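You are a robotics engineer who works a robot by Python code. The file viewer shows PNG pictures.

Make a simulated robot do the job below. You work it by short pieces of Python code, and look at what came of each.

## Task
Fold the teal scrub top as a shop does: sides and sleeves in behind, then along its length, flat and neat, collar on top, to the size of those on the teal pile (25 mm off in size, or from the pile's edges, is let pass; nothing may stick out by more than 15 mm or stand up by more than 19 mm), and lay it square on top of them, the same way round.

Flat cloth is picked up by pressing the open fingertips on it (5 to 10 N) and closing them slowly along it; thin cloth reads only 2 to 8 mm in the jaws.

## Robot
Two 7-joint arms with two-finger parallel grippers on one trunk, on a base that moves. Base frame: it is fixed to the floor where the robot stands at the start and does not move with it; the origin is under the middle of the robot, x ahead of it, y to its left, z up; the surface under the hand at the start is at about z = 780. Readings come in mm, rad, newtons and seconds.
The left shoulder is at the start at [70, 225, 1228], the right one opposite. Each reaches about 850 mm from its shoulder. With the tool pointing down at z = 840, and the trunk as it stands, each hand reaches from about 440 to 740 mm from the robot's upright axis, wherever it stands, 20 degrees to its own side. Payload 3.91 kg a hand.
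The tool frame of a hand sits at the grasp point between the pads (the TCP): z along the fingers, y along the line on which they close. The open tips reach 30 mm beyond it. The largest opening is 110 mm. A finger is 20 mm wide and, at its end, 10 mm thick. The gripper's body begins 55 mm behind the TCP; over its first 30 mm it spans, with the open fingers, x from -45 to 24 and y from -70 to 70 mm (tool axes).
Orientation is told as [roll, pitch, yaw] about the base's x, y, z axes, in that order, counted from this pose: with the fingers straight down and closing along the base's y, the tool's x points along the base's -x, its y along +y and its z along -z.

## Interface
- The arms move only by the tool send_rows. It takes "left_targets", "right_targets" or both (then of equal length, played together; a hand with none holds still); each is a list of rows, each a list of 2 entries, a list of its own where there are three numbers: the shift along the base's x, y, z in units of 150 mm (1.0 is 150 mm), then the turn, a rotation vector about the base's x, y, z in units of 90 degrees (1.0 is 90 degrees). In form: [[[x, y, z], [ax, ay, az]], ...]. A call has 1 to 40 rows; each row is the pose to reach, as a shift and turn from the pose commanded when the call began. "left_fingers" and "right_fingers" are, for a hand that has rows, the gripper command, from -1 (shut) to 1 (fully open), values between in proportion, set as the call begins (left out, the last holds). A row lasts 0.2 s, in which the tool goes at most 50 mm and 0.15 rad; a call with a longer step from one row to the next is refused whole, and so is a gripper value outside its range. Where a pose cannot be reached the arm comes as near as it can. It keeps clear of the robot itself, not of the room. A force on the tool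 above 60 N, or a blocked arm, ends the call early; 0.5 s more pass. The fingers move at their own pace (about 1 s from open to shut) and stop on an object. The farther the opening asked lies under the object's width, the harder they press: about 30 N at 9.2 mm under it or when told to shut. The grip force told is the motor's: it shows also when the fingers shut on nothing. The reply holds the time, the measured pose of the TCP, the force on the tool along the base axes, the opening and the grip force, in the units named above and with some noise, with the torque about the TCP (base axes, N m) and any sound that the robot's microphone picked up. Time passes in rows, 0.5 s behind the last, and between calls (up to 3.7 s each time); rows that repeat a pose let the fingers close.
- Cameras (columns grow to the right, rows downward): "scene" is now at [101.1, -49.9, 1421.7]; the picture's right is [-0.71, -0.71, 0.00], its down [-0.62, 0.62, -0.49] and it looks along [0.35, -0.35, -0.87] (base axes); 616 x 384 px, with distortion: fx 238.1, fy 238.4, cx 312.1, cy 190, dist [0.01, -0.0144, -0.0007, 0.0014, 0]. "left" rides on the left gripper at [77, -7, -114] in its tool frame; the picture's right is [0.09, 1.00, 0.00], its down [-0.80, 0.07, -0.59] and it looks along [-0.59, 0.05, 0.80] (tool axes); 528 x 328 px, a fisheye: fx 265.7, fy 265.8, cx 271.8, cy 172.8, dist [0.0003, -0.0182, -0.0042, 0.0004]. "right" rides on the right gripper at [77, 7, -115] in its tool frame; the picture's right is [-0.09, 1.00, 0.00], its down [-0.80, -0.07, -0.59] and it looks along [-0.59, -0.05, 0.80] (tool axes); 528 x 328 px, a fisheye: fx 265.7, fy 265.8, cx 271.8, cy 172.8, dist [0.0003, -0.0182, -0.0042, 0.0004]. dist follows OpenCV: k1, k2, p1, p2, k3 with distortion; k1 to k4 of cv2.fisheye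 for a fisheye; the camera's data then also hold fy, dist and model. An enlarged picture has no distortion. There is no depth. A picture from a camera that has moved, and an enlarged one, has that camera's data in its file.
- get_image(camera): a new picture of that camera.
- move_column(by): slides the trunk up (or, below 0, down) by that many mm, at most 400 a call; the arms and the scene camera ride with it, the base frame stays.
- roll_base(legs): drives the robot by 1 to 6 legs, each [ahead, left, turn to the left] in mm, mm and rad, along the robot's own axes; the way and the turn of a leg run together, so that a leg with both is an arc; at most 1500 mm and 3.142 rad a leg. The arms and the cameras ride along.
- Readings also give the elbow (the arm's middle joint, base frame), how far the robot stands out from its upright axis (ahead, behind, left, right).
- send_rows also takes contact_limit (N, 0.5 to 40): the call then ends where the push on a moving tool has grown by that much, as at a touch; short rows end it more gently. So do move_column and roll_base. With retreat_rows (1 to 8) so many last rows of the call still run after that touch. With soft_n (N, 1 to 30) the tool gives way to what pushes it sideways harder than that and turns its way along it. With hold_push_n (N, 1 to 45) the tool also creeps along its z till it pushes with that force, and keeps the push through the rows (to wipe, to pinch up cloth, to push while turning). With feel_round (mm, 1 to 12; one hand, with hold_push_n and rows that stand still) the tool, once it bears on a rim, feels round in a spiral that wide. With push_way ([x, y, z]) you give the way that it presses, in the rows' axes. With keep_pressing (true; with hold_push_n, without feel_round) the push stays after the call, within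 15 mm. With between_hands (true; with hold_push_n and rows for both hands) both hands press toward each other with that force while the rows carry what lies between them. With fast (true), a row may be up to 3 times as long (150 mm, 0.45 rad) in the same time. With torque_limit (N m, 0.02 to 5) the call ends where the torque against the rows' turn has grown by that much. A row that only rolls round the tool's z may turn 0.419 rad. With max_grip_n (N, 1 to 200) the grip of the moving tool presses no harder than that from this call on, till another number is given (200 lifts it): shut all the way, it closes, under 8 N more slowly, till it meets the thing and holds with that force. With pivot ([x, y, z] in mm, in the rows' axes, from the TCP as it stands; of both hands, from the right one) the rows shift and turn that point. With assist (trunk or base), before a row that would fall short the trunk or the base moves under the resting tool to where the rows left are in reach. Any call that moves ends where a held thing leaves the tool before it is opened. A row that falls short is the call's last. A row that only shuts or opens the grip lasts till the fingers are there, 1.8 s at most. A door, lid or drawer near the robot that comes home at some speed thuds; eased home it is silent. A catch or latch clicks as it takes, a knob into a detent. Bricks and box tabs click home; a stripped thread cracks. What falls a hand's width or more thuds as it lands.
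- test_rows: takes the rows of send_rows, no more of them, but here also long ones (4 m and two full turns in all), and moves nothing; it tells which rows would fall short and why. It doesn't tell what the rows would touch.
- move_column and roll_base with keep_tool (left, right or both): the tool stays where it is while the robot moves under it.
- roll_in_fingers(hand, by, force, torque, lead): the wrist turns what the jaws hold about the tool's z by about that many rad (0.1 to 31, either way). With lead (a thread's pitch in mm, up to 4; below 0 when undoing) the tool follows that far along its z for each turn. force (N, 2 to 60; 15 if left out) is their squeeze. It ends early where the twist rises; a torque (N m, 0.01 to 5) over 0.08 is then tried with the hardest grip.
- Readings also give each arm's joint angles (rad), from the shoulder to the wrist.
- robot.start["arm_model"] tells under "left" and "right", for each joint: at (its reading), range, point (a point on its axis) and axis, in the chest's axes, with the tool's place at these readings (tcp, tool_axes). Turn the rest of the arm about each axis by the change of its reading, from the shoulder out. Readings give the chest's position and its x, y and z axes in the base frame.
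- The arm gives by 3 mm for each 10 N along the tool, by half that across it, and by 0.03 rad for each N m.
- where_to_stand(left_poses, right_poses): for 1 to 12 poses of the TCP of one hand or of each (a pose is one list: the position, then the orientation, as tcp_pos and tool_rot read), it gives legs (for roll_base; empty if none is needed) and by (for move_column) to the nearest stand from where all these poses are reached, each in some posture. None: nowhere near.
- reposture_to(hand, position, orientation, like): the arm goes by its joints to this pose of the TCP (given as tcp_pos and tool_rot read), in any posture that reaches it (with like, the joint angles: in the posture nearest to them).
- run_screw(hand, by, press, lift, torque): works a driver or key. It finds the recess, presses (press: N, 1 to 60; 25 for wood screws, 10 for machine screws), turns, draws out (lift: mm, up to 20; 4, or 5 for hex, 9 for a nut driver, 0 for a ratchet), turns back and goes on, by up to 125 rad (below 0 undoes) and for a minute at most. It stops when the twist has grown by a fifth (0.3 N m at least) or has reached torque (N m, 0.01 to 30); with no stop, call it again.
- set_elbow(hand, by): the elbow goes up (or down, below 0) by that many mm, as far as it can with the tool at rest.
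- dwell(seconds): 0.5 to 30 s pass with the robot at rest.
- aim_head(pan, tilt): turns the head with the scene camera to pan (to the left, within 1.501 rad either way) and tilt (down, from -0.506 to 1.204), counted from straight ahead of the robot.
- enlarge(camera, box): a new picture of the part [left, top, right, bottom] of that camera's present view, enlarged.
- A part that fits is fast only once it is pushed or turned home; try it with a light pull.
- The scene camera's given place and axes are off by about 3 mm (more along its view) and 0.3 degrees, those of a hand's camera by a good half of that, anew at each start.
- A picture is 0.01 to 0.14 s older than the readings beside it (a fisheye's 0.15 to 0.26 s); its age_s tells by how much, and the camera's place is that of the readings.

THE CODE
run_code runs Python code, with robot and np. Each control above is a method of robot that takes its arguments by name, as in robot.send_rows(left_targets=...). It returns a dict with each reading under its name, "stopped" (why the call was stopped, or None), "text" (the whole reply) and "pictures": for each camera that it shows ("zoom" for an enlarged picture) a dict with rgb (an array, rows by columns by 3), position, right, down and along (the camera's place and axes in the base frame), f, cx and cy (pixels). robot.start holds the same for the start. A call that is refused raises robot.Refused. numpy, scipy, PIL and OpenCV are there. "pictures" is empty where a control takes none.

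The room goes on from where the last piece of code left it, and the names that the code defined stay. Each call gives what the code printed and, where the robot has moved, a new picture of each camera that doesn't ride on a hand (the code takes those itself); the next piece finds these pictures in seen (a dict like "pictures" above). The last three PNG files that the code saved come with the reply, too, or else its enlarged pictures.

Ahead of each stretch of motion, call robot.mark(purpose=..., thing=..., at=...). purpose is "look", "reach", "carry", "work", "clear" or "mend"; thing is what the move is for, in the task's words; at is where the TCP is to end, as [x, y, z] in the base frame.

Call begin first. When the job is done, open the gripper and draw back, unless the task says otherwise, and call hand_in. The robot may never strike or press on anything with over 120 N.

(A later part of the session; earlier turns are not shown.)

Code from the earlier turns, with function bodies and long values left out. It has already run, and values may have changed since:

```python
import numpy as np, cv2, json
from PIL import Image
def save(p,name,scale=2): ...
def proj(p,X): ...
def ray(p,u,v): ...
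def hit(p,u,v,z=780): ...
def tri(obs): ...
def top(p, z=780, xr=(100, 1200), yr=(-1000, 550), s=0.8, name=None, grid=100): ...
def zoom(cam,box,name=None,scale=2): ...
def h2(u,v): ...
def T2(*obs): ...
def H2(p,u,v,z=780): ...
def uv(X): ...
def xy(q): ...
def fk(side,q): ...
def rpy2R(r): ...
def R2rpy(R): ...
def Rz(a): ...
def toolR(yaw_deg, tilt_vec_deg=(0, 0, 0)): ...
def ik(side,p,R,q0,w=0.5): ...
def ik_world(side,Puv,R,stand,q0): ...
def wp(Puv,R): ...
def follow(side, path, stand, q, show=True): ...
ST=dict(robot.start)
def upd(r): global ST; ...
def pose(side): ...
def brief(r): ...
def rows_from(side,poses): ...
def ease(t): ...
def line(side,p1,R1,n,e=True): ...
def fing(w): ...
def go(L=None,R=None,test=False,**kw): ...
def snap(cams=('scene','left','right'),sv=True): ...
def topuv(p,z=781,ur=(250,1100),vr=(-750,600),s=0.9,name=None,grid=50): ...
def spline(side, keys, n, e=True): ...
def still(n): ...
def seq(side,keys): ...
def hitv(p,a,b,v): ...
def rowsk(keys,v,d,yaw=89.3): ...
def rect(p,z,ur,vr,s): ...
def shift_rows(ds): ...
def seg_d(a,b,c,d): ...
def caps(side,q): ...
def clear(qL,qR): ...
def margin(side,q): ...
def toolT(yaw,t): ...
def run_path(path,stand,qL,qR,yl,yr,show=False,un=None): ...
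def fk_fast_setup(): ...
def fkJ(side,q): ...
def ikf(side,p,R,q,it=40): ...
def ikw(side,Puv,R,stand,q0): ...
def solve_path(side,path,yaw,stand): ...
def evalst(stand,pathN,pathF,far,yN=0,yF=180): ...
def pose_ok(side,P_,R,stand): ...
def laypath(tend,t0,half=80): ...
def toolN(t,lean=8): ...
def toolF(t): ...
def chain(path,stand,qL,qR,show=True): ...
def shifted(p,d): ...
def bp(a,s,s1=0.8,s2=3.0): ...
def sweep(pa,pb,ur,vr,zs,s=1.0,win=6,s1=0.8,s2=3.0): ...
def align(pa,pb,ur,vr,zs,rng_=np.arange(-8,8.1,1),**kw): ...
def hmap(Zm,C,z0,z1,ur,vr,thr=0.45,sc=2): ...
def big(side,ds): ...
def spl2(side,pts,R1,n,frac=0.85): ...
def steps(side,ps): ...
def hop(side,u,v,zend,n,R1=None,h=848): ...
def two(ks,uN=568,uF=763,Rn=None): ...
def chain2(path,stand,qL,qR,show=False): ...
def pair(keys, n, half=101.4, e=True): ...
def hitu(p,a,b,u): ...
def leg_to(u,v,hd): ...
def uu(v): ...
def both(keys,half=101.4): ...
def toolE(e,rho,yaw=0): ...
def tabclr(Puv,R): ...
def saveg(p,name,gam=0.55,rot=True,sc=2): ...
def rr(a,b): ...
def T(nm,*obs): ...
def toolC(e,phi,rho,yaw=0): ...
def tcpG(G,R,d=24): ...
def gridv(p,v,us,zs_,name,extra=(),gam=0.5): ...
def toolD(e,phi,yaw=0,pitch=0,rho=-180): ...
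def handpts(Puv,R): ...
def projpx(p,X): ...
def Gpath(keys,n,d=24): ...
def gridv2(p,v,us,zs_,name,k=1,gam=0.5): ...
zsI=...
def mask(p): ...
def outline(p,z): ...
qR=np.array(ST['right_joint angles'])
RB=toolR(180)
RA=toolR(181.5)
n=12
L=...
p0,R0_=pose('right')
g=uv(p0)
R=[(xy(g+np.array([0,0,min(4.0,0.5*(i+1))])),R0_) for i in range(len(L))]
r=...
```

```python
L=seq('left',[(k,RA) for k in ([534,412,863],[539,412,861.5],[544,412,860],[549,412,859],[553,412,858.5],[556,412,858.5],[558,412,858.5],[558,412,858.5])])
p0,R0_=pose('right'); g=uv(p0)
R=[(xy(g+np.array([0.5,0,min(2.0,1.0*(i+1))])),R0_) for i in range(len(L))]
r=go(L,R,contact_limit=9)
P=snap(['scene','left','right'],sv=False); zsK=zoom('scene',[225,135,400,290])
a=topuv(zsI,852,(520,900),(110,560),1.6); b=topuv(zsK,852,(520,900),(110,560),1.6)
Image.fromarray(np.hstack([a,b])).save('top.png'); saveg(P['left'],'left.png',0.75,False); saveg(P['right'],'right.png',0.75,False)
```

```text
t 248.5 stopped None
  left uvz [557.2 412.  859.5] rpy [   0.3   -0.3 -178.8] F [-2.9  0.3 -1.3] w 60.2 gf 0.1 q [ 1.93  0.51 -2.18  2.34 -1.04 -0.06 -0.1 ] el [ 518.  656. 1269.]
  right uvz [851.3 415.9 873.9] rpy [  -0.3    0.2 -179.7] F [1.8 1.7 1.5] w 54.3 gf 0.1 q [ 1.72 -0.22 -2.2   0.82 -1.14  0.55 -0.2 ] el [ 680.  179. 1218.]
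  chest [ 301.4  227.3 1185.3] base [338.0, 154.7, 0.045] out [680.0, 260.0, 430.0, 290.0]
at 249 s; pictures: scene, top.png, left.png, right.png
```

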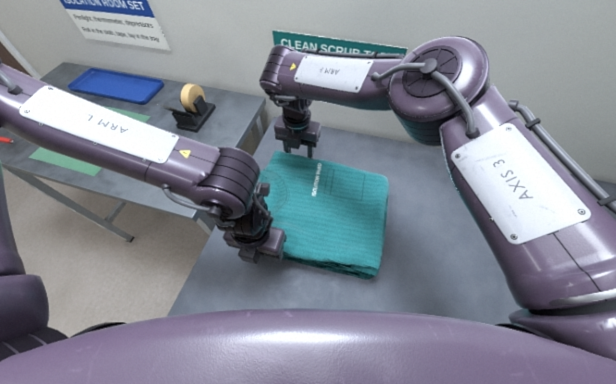

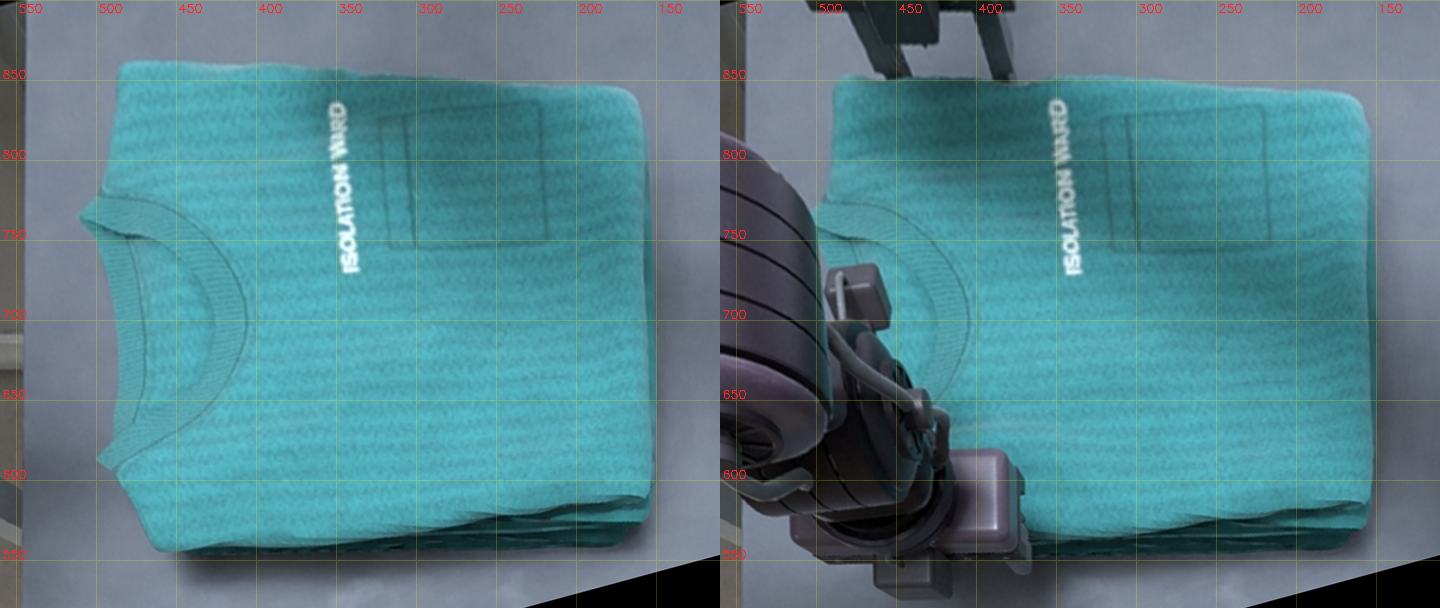

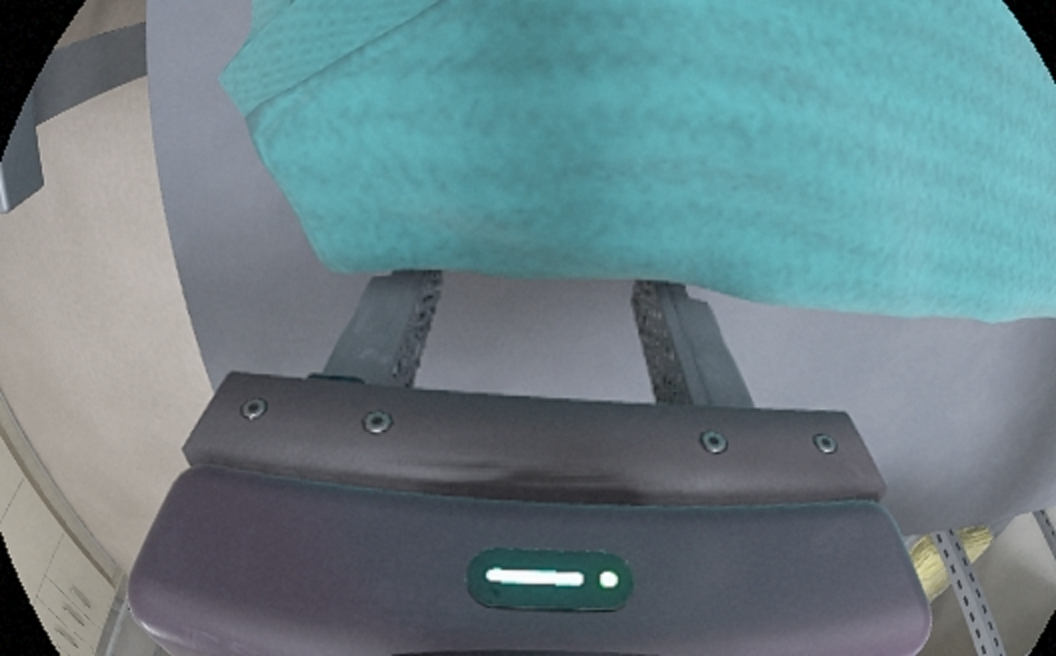

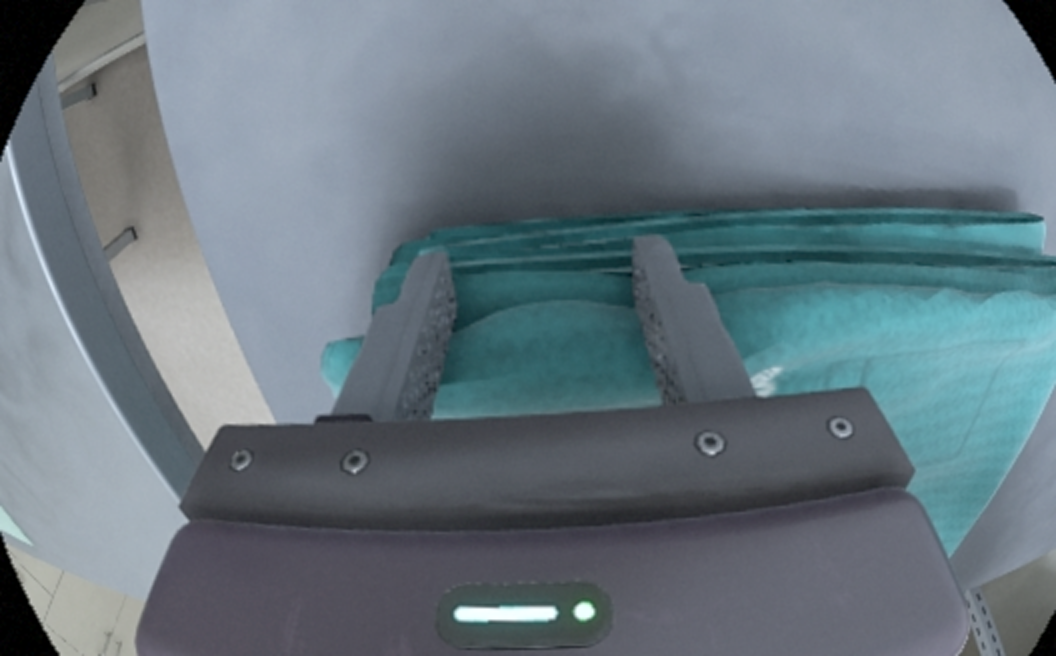

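```python
n=16
L=spl2('left',[[548,412,860],[538,414,872],[540,440,935],[600,530,990],[640,570,1000]],toolR(184),n); L.append(L[-1])
R=spl2('right',[[860,415,874],[870,411,884],[865,390,935],[835,335,985],[820,310,1000]],toolR(180),n); R.append(R[-1])
print(steps('left',L),steps('right',R)); r=go(L,R,test=True)
if 'every row' in r['text']:
    robot.mark(purpose="clear",thing="teal scrub top",at=list(map(float,xy([820,310,1000]))))
    r=go(L,R)
    P=snap(['scene','left','right'],sv=False); zsL=zoom('scene',[225,135,400,290])
    a=topuv(zsI,852,(520,900),(110,560),1.6); b=topuv(zsL,852,(520,900),(110,560),1.6)
    Image.fromarray(np.hstack([a,b])).save('top.png'); save(P['right'],'right.png'); save(P['left'],'left.png')
```

```text
[27.44  0.01] [18.14  0.  ]
every row is in reach
t 252.3 stopped None
  left uvz [640.6 570.7 998.8] rpy [   0.1    0.1 -176.2] F [-0.  -0.7 -1.6] w 60.2 gf 0.1 q [ 2.33  0.91 -2.21  2.08 -1.35  0.37 -0.71] el [ 392.  719. 1312.]
  right uvz [ 819.6  310.  1000.5] rpy [ -0.2   0.2 179.8] F [1.1 1.7 0.6] w 54.3 gf 0.1 q [ 2.09  0.23 -2.06  1.48 -1.24  0.52 -0.08] el [ 690.   45. 1324.]
  chest [ 301.6  227.4 1185.3] base [338.0, 154.7, 0.045] out [630.0, 260.0, 530.0, 350.0]
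at 252 s; pictures: scene, top.png, right.png, left.png
```

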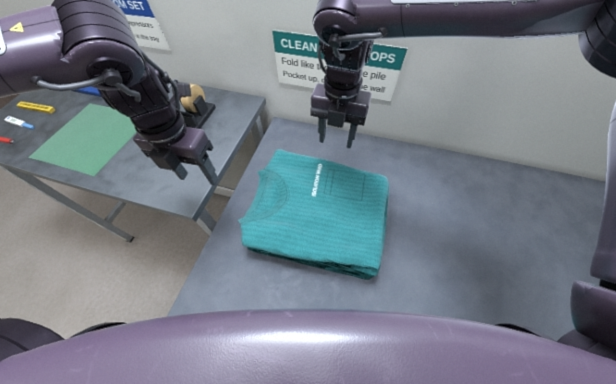

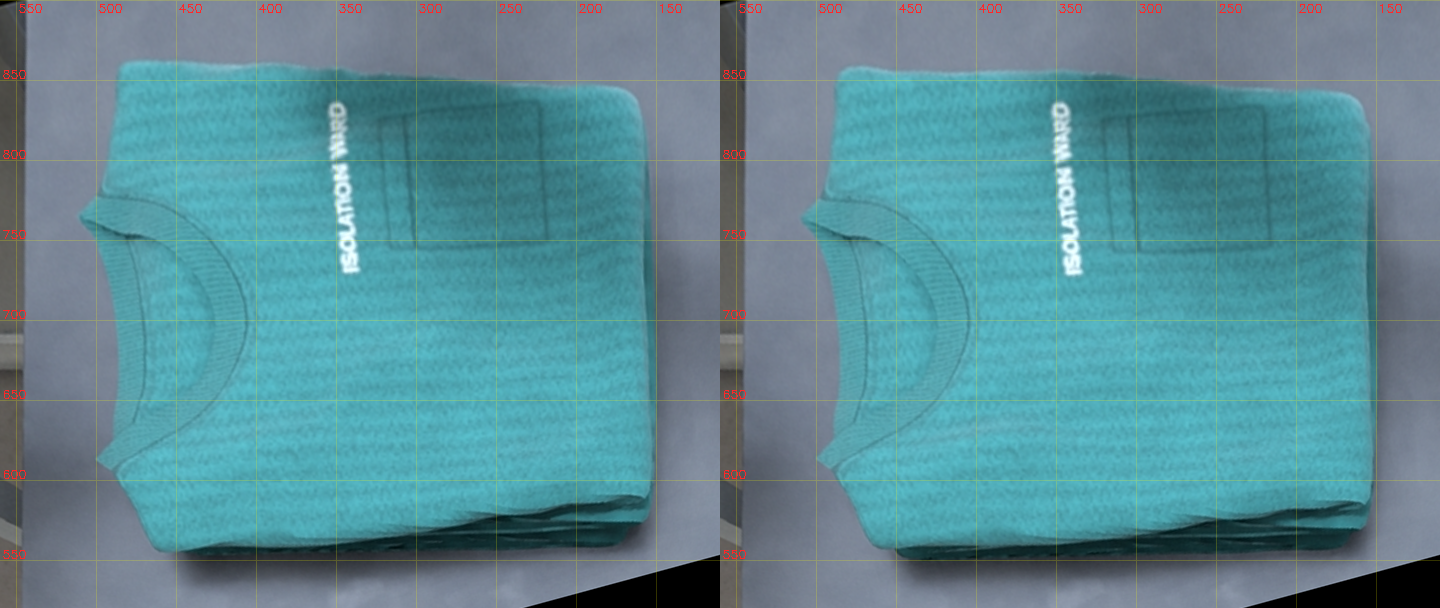

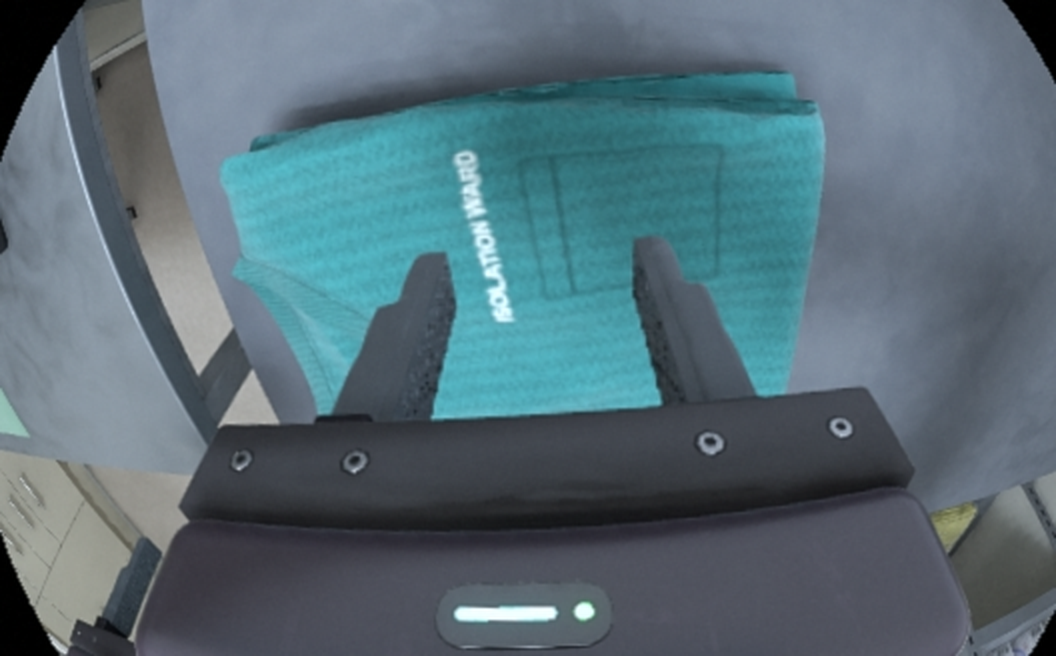

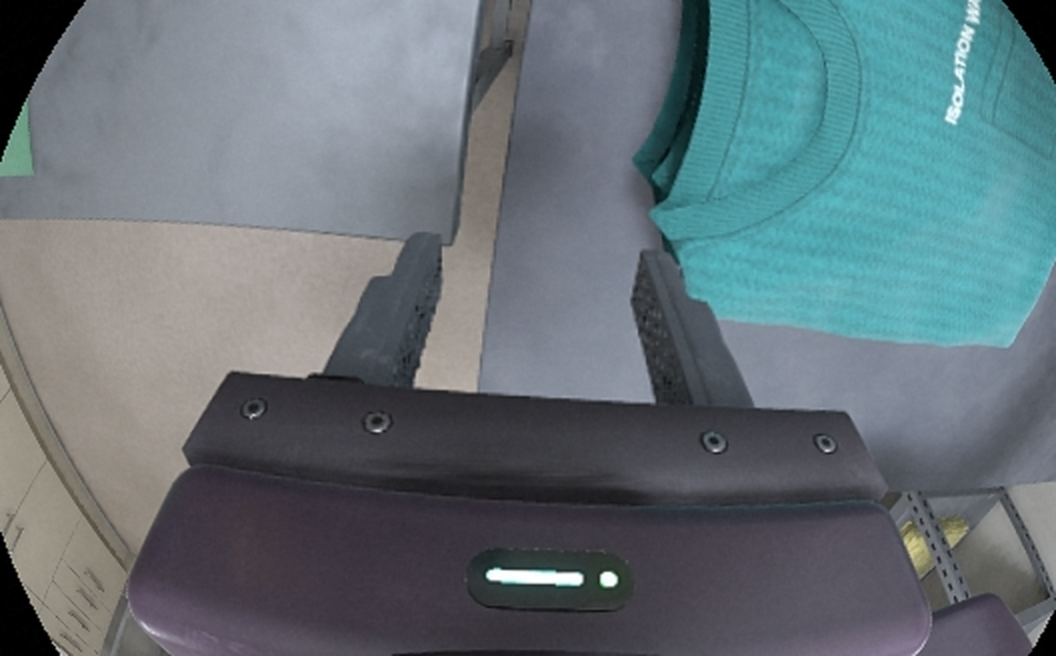

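```python
print(pose('left'),pose('right'))
```

```text
(array([748.9, 418.5, 998.8]), array([[ 0.99, -0.15,  0.  ],
       [-0.15, -0.99, -0.  ],
       [ 0.  ,  0.  , -1.  ]])) (array([ 867.3,  125.2, 1000.5]), array([[ 0.98, -0.22,  0.  ],
       [-0.22, -0.98,  0.  ],
       [ 0.  , -0.  , -1.  ]]))
at 252 s; pictures: none, as the robot has not moved
```

```python
zsM=zoom('scene',[225,135,400,290],'zsM.png')
rA=zoom('right',[100,30,290,210]); rB=zoom('right',[250,25,425,200])
lA=zoom('left',[310,0,460,170]); lB=zoom('left',[400,20,528,180])
sA=zoom('scene',[250,140,340,215]); sB=zoom('scene',[305,150,395,225]); sC=zoom('scene',[235,190,325,270]); sD=zoom('scene',[305,200,395,280])
S=snap(sv=False)
saveg(S['left'],'l.png'); saveg(S['right'],'r.png')
save(zsM,'zsM.png',2)
```

```text
at 252 s; pictures: l.png, r.png, zsM.png
```

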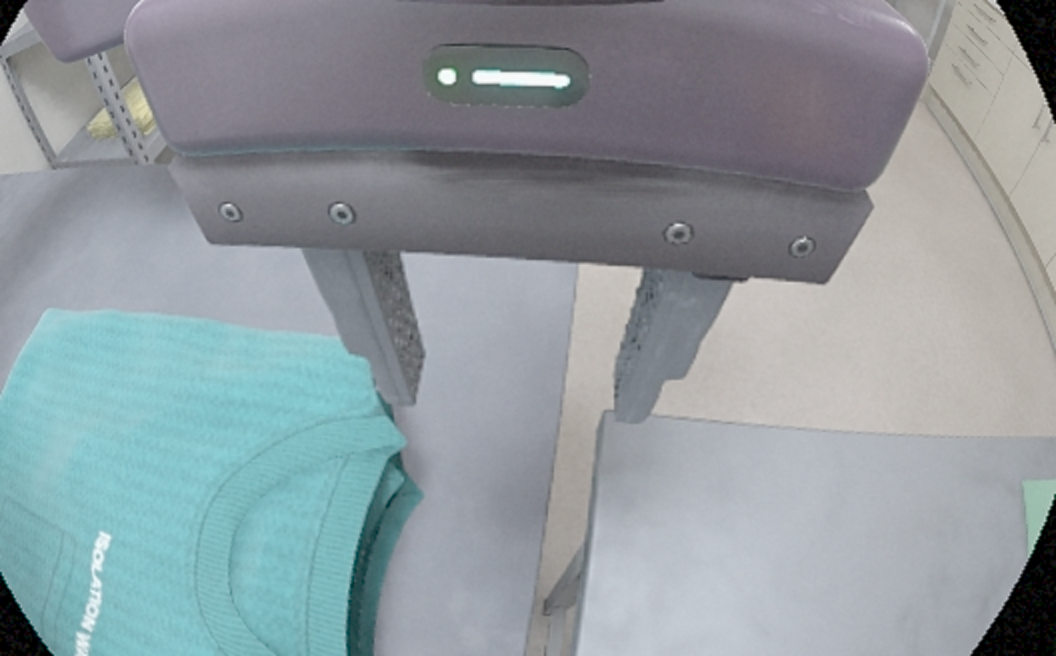

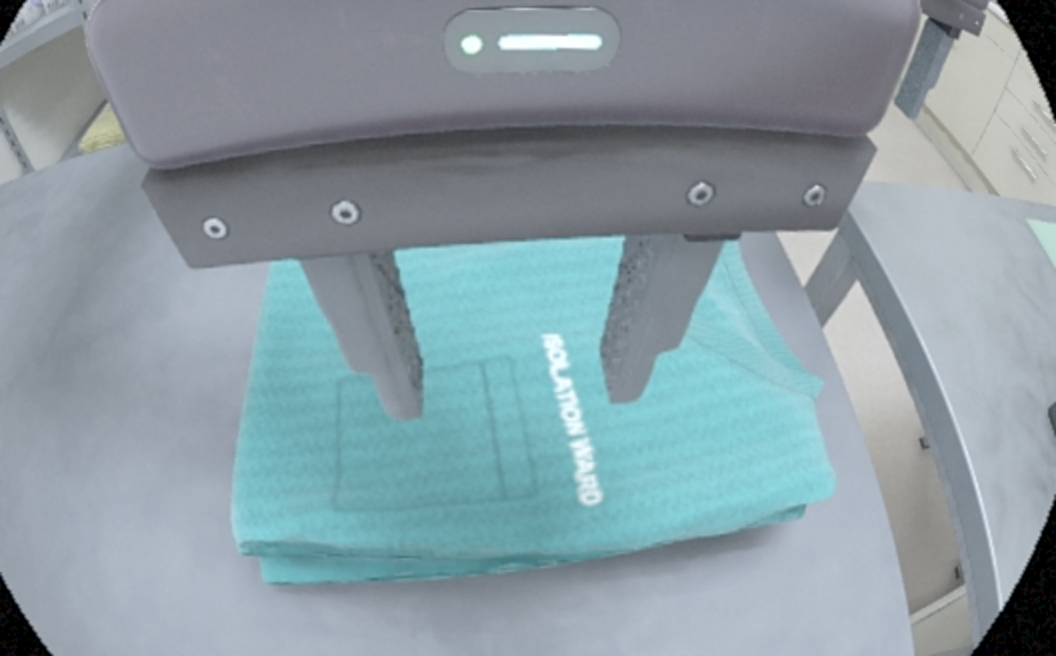

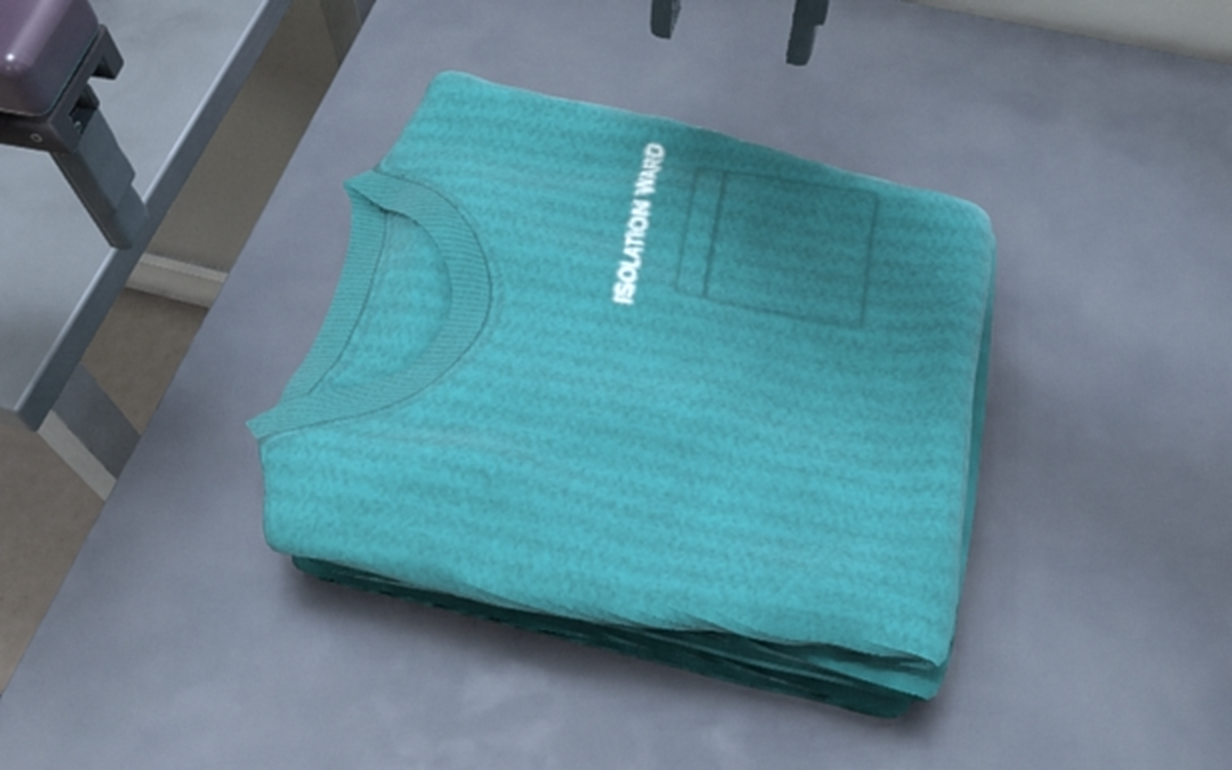

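```python
ZS=np.arange(832,883,1.0); ur=(545,875); vr=(140,525)
pairs=[]
for (pa,pb,U,V) in [(rB,sA,(740,830),(380,450)),(rA,sB,(760,830),(200,310)),(lA,sC,(610,690),(380,460)),(lB,sD,(600,670),(200,310))]:
    for cand in [pa]:
        pass
def best(pl,pb,U,V):
    out=[]
    for pa in pl:
        try:
            q=align(pa,pb,U,V,ZS)
            out.append((sweep(q,pb,U,V,ZS)[1].mean(),q))
        except Exception as e:
            print('err',e)
    out.sort(key=lambda t:-np.nan_to_num(t[0])); print([round(float(o[0]),2) for o in out]); return out[0][1]
P=[(best([rA,rB],sA,(740,830),(380,450)),sA),(best([rA,rB],sB,(760,830),(200,310)),sB),(best([lA,lB],sC,(610,690),(380,460)),sC),(best([lA,lB],sD,(600,670),(200,310)),sD)]
Zs=[];Cs=[]
for a,b in P:
    Z,C=sweep(a,b,ur,vr,ZS); Zs.append(Z); Cs.append(np.nan_to_num(C))
ims=[hmap(Z,C,840,875,ur,vr,sc=2) for Z,C in zip(Zs,Cs)]
Image.fromarray(np.vstack([np.hstack(ims[:2]),np.hstack(ims[2:])])).save('hm.png')
topuv(zsM,854,(520,900),(110,560),2.4,'top.png',grid=25);
```

```text
perp 6.0 [0.4  0.4  0.39 0.38 0.38 0.39 0.39 0.41 0.41 0.4  0.42 0.43 0.47 0.58 0.61 0.53 0.47] parallax/mm 1.1389948847145992
perp -8.0 [0. 0. 0. 0. 0. 0. 0. 0. 0. 0. 0. 0. 0. 0. 0. 0. 0.] parallax/mm 1.1389948847145992
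[0.61, 0.0]
perp 3.0 [0.04 0.03 0.02 0.01 0.01 0.01 0.01 0.02 0.04 0.09 0.14 0.16 0.13 0.09 0.05 0.05 0.06] parallax/mm 1.12430044904544
perp 2.0 [0.39 0.4  0.43 0.44 0.4  0.4  0.4  0.39 0.48 0.67 0.73 0.66 0.52 0.43 0.39 0.38 0.36] parallax/mm 1.12430044904544
[0.73, 0.16]
perp 3.0 [0.4  0.41 0.41 0.41 0.4  0.41 0.43 0.42 0.4  0.42 0.55 0.57 0.48 0.42 0.44 0.46 0.46] parallax/mm 1.1729694789398726
perp 3.0 [0.39 0.4  0.4  0.4  0.4  0.4  0.42 0.43 0.41 0.41 0.53 0.57 0.49 0.42 0.42 0.44 0.45] parallax/mm 1.1729694789398726
[0.57, 0.57]
perp 2.0 [0.25 0.25 0.26 0.29 0.28 0.26 0.28 0.31 0.3  0.36 0.43 0.37 0.31 0.32 0.33 0.33 0.33] parallax/mm 1.4649180443111753
perp 2.0 [0.5  0.51 0.49 0.51 0.51 0.48 0.48 0.5  0.49 0.6  0.75 0.63 0.5  0.51 0.52 0.5  0.49] parallax/mm 1.4649180443111753
[0.75, 0.43]
at 252 s; pictures: hm.png, top.png
```

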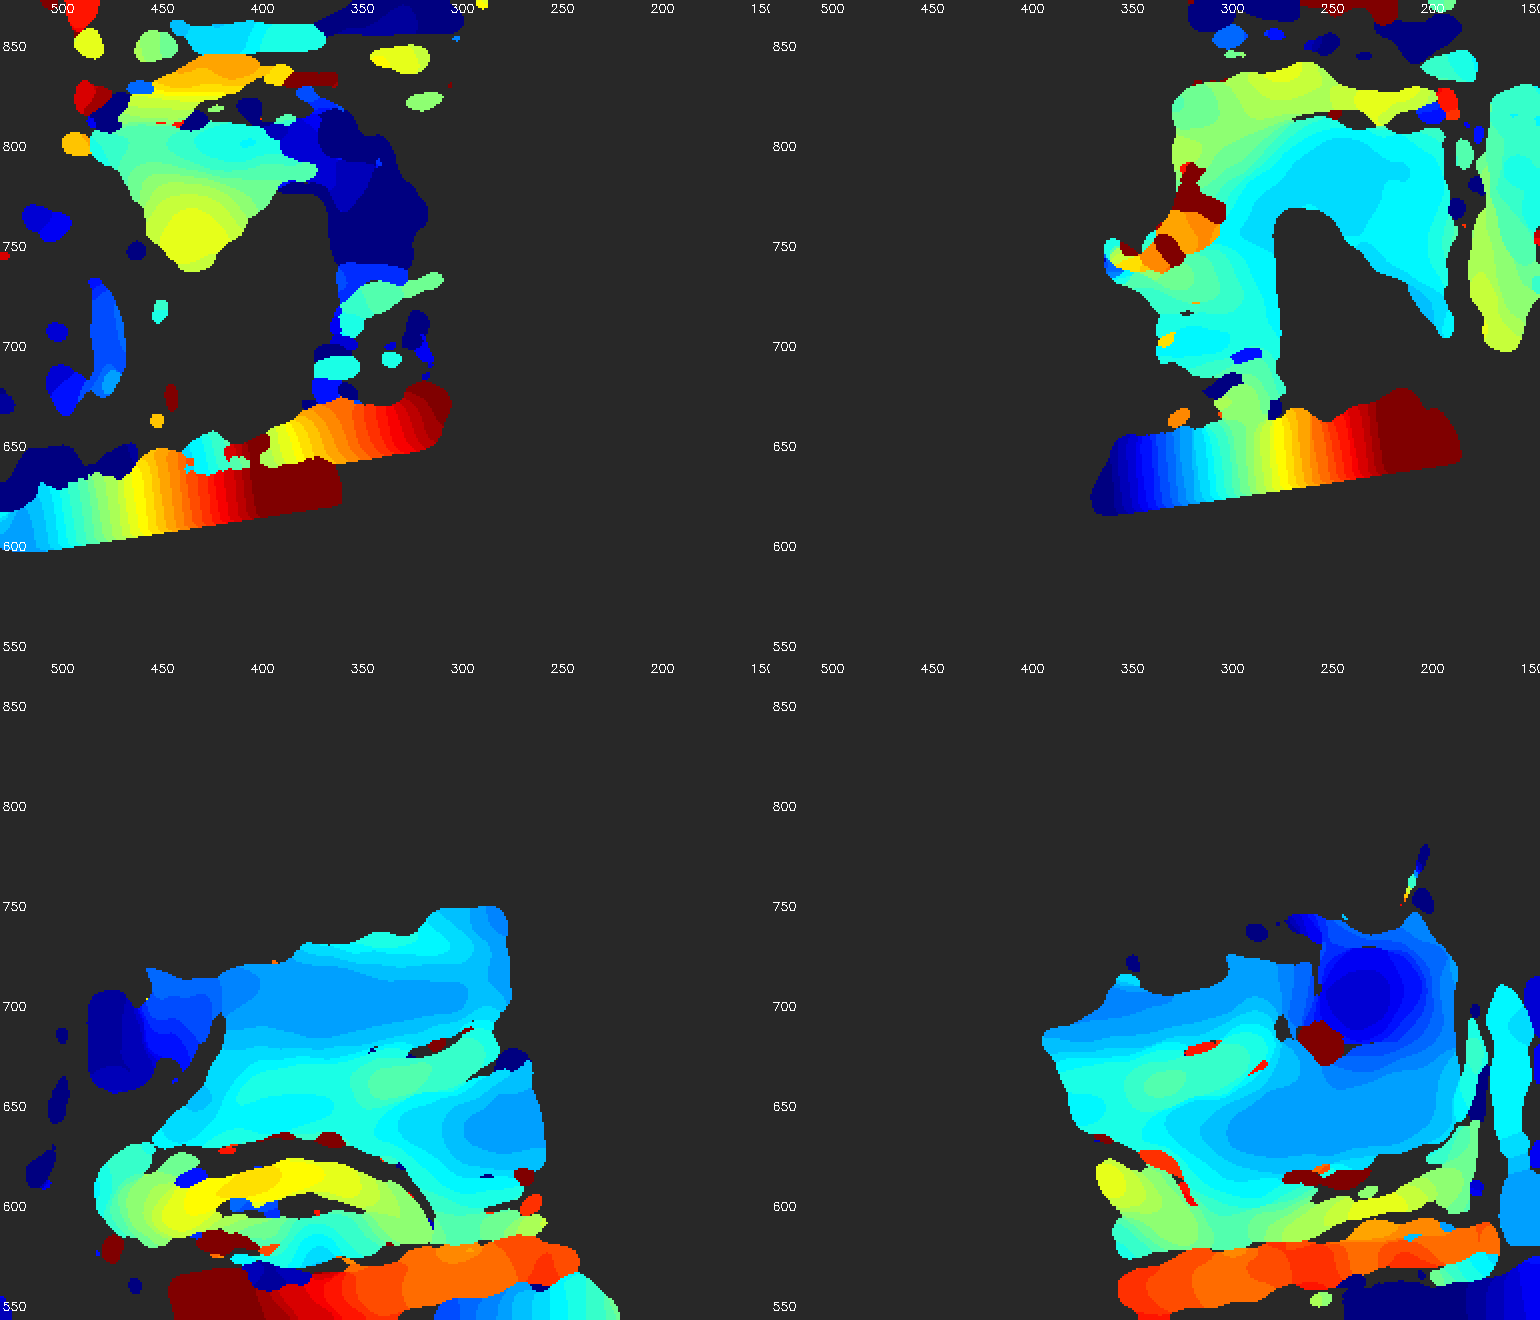

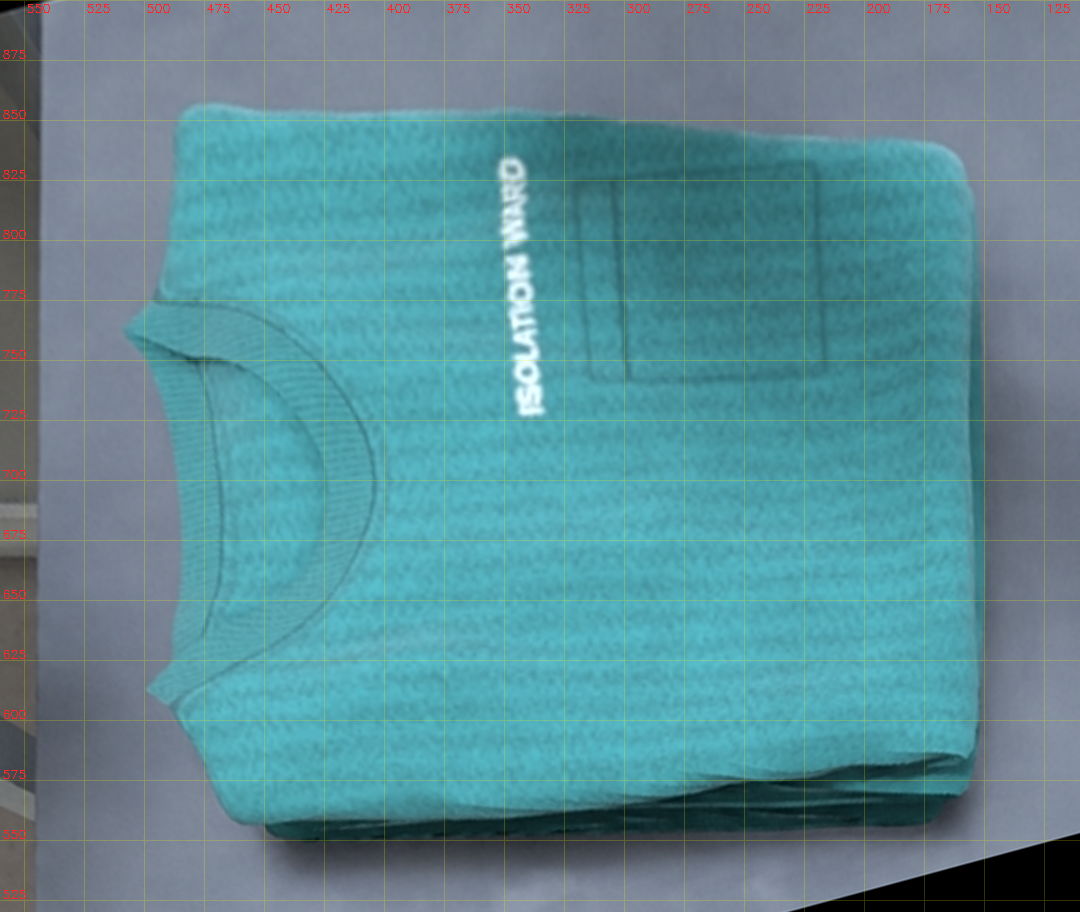

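```python
for nm,Z,C,U,V in [('far shoulder',Zs[0],Cs[0],(815,845),(395,465)),('far mid',Zs[1],Cs[1],(815,840),(200,320)),('near shoulder',Zs[2],Cs[2],(585,620),(330,470)),('near mid',Zs[3],Cs[3],(595,620),(190,350)),('middle',Zs[2],Cs[2],(635,715),(280,420)),('pocket',Zs[1],Cs[1],(770,805),(200,300))]:
    a=slice(ur[1]-U[1],ur[1]-U[0]); b=slice(vr[1]-V[1],vr[1]-V[0]); z=Z[a,b][C[a,b]>0.6]
    print(nm,len(z),np.percentile(z,[5,50,95]) if len(z) else None)
rz=zoom('right',[95,15,300,130]); saveg(rz,'rz.png',0.7,True,2)
lz=zoom('left',[300,60,520,200]); saveg(lz,'lz.png',0.7,True,2)
rz2=zoom('right',[270,15,440,110]); saveg(rz2,'rz2.png',0.7,True,2)
print(rz['rgb'].shape,lz['rgb'].shape,rz2['rgb'].shape)
```

```text
far shoulder 300 [864. 864. 865.]
far mid 1460 [857. 859. 861.]
near shoulder 2386 [855. 860. 863.]
near mid 1470 [852. 856. 860.]
middle 8712 [850. 852. 855.]
pocket 3394 [852. 852. 857.]
(528, 528, 3) (528, 528, 3) (528, 528, 3)
at 252 s; pictures: rz.png, lz.png, rz2.png
```

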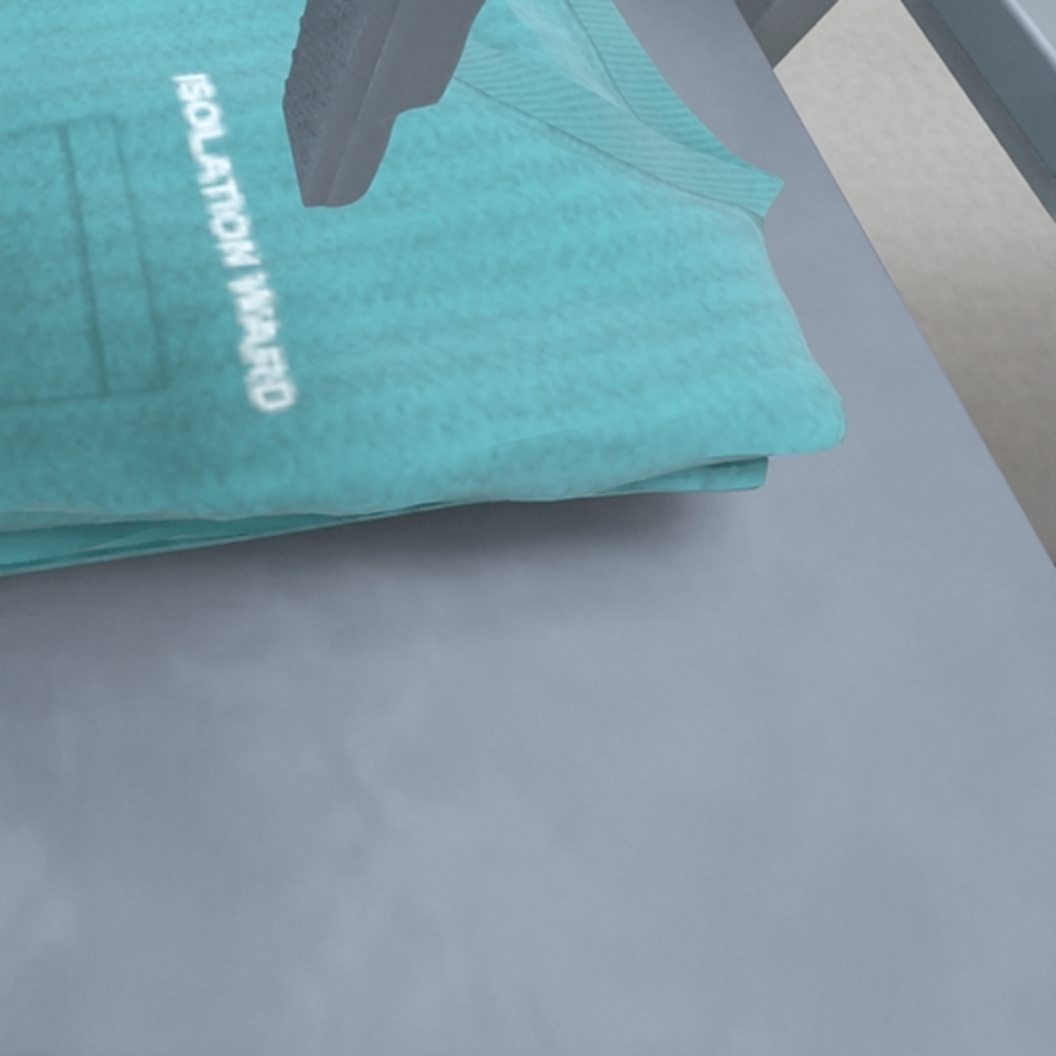

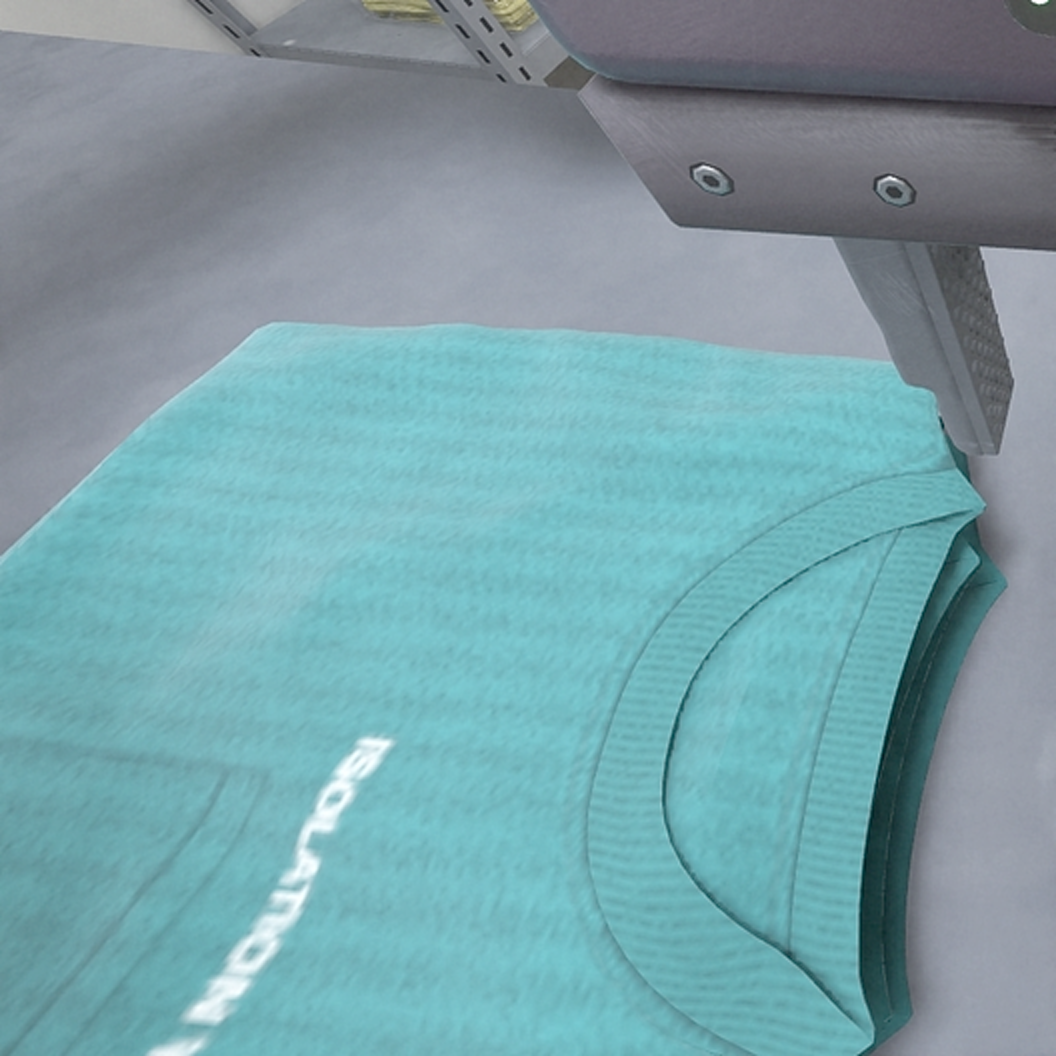

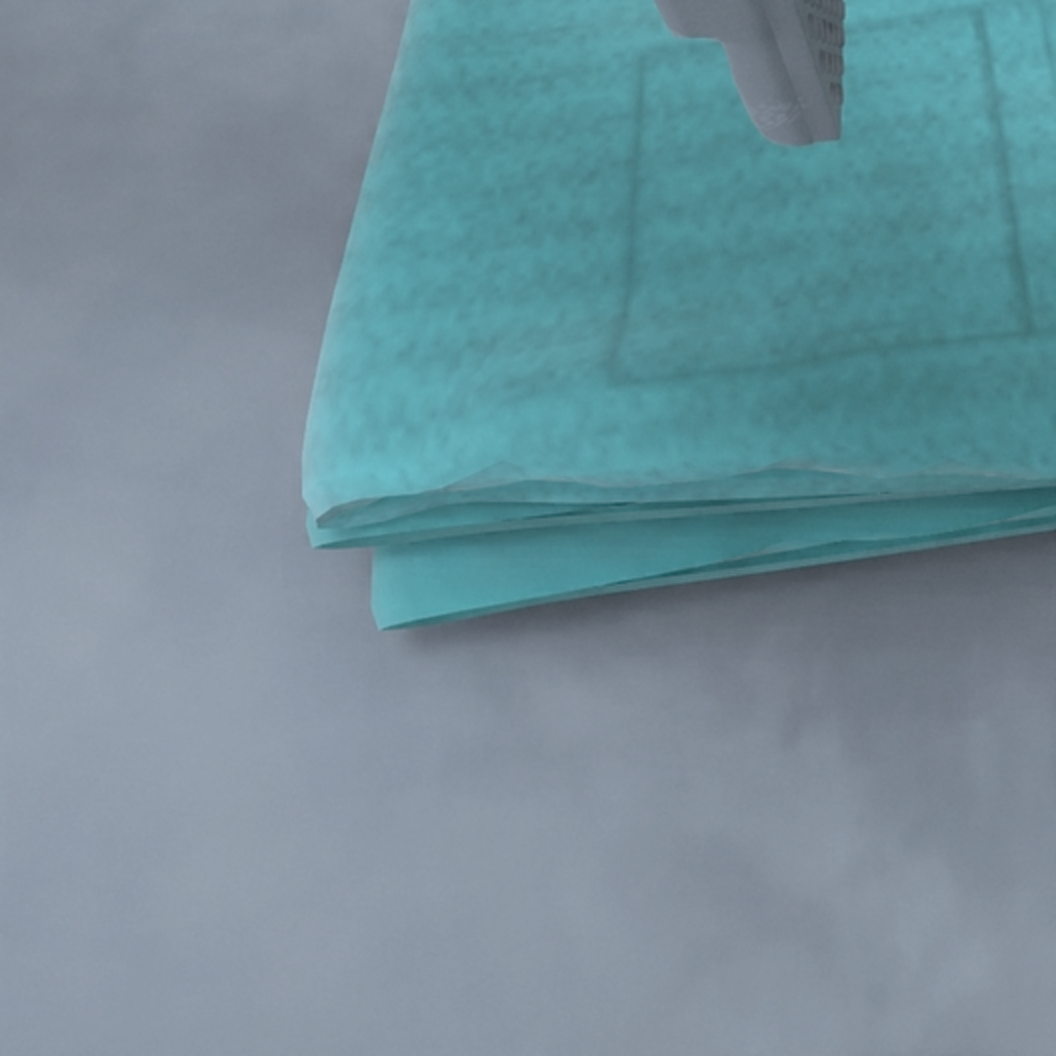

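```python
def R2(a,b): return (1055-a,1055-b)
print('right cam',uv(S['right']['position']).round(),'left cam',uv(S['left']['position']).round(),'scene',uv(zsM['position']).round())
for a,b in [(835,447),(770,455),(640,475),(540,498),(440,500),(330,515),(200,520),(50,525)]:
    print((a,b),[uv(H2(rz,*R2(a,b),z)).round() for z in (845,852,858)])
for a,b in [(320,522),(500,503),(750,495),(1000,485)]:
    print((a,b),[uv(H2(rz2,*R2(a,b),z)).round() for z in (845,852)])
T('far shoulder corner',(rz,*R2(840,430)),(zsM,442,74))
T('far collar tip',(rz,*R2(784,181)),(zsM,344,185))
T('near collar tip',(lz,*R2(986,508)),(zsM,247,424))
T('near fold corner',(lz,*R2(270,322)),(zsM,940,662))
for a,b in [(880,360),(750,350),(600,333),(450,324),(275,322)]:
    print((a,b),[uv(H2(lz,*R2(a,b),z)).round() for z in (848,854)])
for a,b in [(272,548),(400,585),(500,607),(650,630),(800,643),(935,660)]:
    print('scene',(a,b),[uv(H2(zsM,a,b,z)).round() for z in (842,848,854)])
```

```text
right cam [ 896.  302. 1115.] left cam [ 716.  583. 1114.] scene [ 418.  259. 1383.]
(835, 447) [array([850., 495., 845.]), array([851., 490., 852.]), array([852., 486., 858.])]
(770, 455) [array([850., 477., 845.]), array([851., 473., 852.]), array([852., 469., 858.])]
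(640, 475) [array([852., 442., 845.]), array([853., 438., 852.]), array([854., 435., 858.])]
(540, 498) [array([854., 414., 845.]), array([856., 411., 852.]), array([857., 409., 858.])]
(440, 500) [array([853., 389., 845.]), array([854., 387., 852.]), array([855., 385., 858.])]
(330, 515) [array([853., 361., 845.]), array([855., 359., 852.]), array([856., 358., 858.])]
(200, 520) [array([852., 328., 845.]), array([853., 327., 852.]), array([854., 327., 858.])]
(50, 525) [array([849., 291., 845.]), array([851., 291., 852.]), array([852., 292., 858.])]
(320, 522) [array([843., 161., 845.]), array([845., 165., 852.])]
(500, 503) [array([843., 197., 845.]), array([844., 200., 852.])]
(750, 495) [array([846., 247., 845.]), array([847., 249., 852.])]
(1000, 485) [array([849., 299., 845.]), array([850., 299., 852.])]
far shoulder corner [848.3 482.6 861.3] [3.3 3.3]
far collar tip [772.1 518.5 839.8] [4.3 4.3]
near collar tip [617.2 506.6 836.7] [1.6 1.6]
near fold corner [585.6 156.7 851. ] [1.4 1.4]
(880, 360) [array([560., 444., 848.]), array([563., 448., 854.])]
(750, 350) [array([564., 384., 848.]), array([567., 388., 854.])]
(600, 333) [array([565., 311., 848.]), array([569., 317., 854.])]
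(450, 324) [array([571., 238., 848.]), array([575., 246., 854.])]
(275, 322) [array([583., 156., 848.]), array([586., 165., 854.])]
scene (272, 548) [array([560., 465., 842.]), array([559., 462., 848.]), array([557., 460., 854.])]
scene (400, 585) [array([559., 400., 842.]), array([558., 398., 848.]), array([556., 397., 854.])]
scene (500, 607) [array([562., 352., 842.]), array([560., 351., 848.]), array([559., 350., 854.])]
scene (650, 630) [array([570., 283., 842.]), array([568., 283., 848.]), array([566., 283., 854.])]
scene (800, 643) [array([582., 216., 842.]), array([580., 217., 848.]), array([578., 217., 854.])]
scene (935, 660) [array([590., 156., 842.]), array([588., 158., 848.]), array([586., 159., 854.])]
at 252 s; pictures: none, as the robot has not moved
```

```python
pl,Rl=pose('left'); pr,Rr=pose('right')
dl=xy([-20,0,50])-xy([0,0,0]); dr=xy([-70,-30,60])-xy([0,0,0])
fr=[0.12,0.35,0.65,0.88,1.0]
L=[(pl+dl*f,Rl) for f in fr]; Rr_=[(pr+dr*f,Rr) for f in fr]
t=go(L,Rr_,test=True)
if 'every row' in t['text']:
    robot.mark(purpose='clear',thing='folded teal scrub top on the teal pile',at=[float(x) for x in pr+dr])
    r=go(L,Rr_,left_fingers=1.0,right_fingers=1.0)
    print(r['text'][:900])
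    zsN=zoom('scene',[225,135,400,290],'zsN.png')
```

```text
every row is in reach
t 253.7 stopped None
  left uvz [ 621.   570.4 1049.3] rpy [  -0.1    0.4 -175.9] F [ 0.3 -0.8 -1.4] w 109.9 gf 0.1 q [ 2.54  0.92 -2.27  2.13 -1.39  0.51 -0.7 ] el [ 361.  712. 1340.]
  right uvz [ 749.5  278.9 1060.4] rpy [  0.1   0.3 179.8] F [-0.   1.5 -0.1] w 110.0 gf 0.0 q [ 2.34  0.35 -2.05  1.82 -1.22  0.64  0.11] el [ 653.   -2. 1379.]
  chest [ 301.   226.8 1185.8] base [338.0, 154.7, 0.045] out [550.0, 260.0, 530.0, 380.0]
clock: 253.7
left_tcp_pos: [729.7, 422.5, 1049.3]
left_tool_rot: [-0.002, 0.007, 2.995]
left_contact_force: [0.1, -0.8, -1.4]
left_wrist_torque: [0.22, -0.17, -0.12]
left_grip_width: 109.9
left_finger_force: 0.1
left_joint angles: [2.545, 0.915, -2.274, 2.133, -1.388, 0.511, -0.7]
left_elbow: [507.0, 617.0, 1340.0]
right_tcp_pos: [792.1, 110.1, 1060.4]
right_tool_rot: [0.002, 0.005, 2.92]
right_contact_force: [0.3, 1.5, -0.1]
right_wrist_torque: [-0.43, 0.24, 0.08]
right_grip_width: 110.0
right_finger_force: 0.0
right_joint angles: [2.335, 0.351, -2.047, 1.819, -1.22, 0.637, 0.106]
right_elbow: [637.0, -143.0, 1379.0]
left joints allow a turn about the tool's z of: [2.269, -3.665]
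right joints allow a turn about the tool's z of: [2.967, -3.316]
trunk travel left (down, up): [-680.0, 260.0]
robot x, y, heading: [338.0, 154.7, 0.045]
stands out: [550.0, 260.0, 530.0, 380.0]
chest position:
at 254 s; pictures: scene, zsN.png
```

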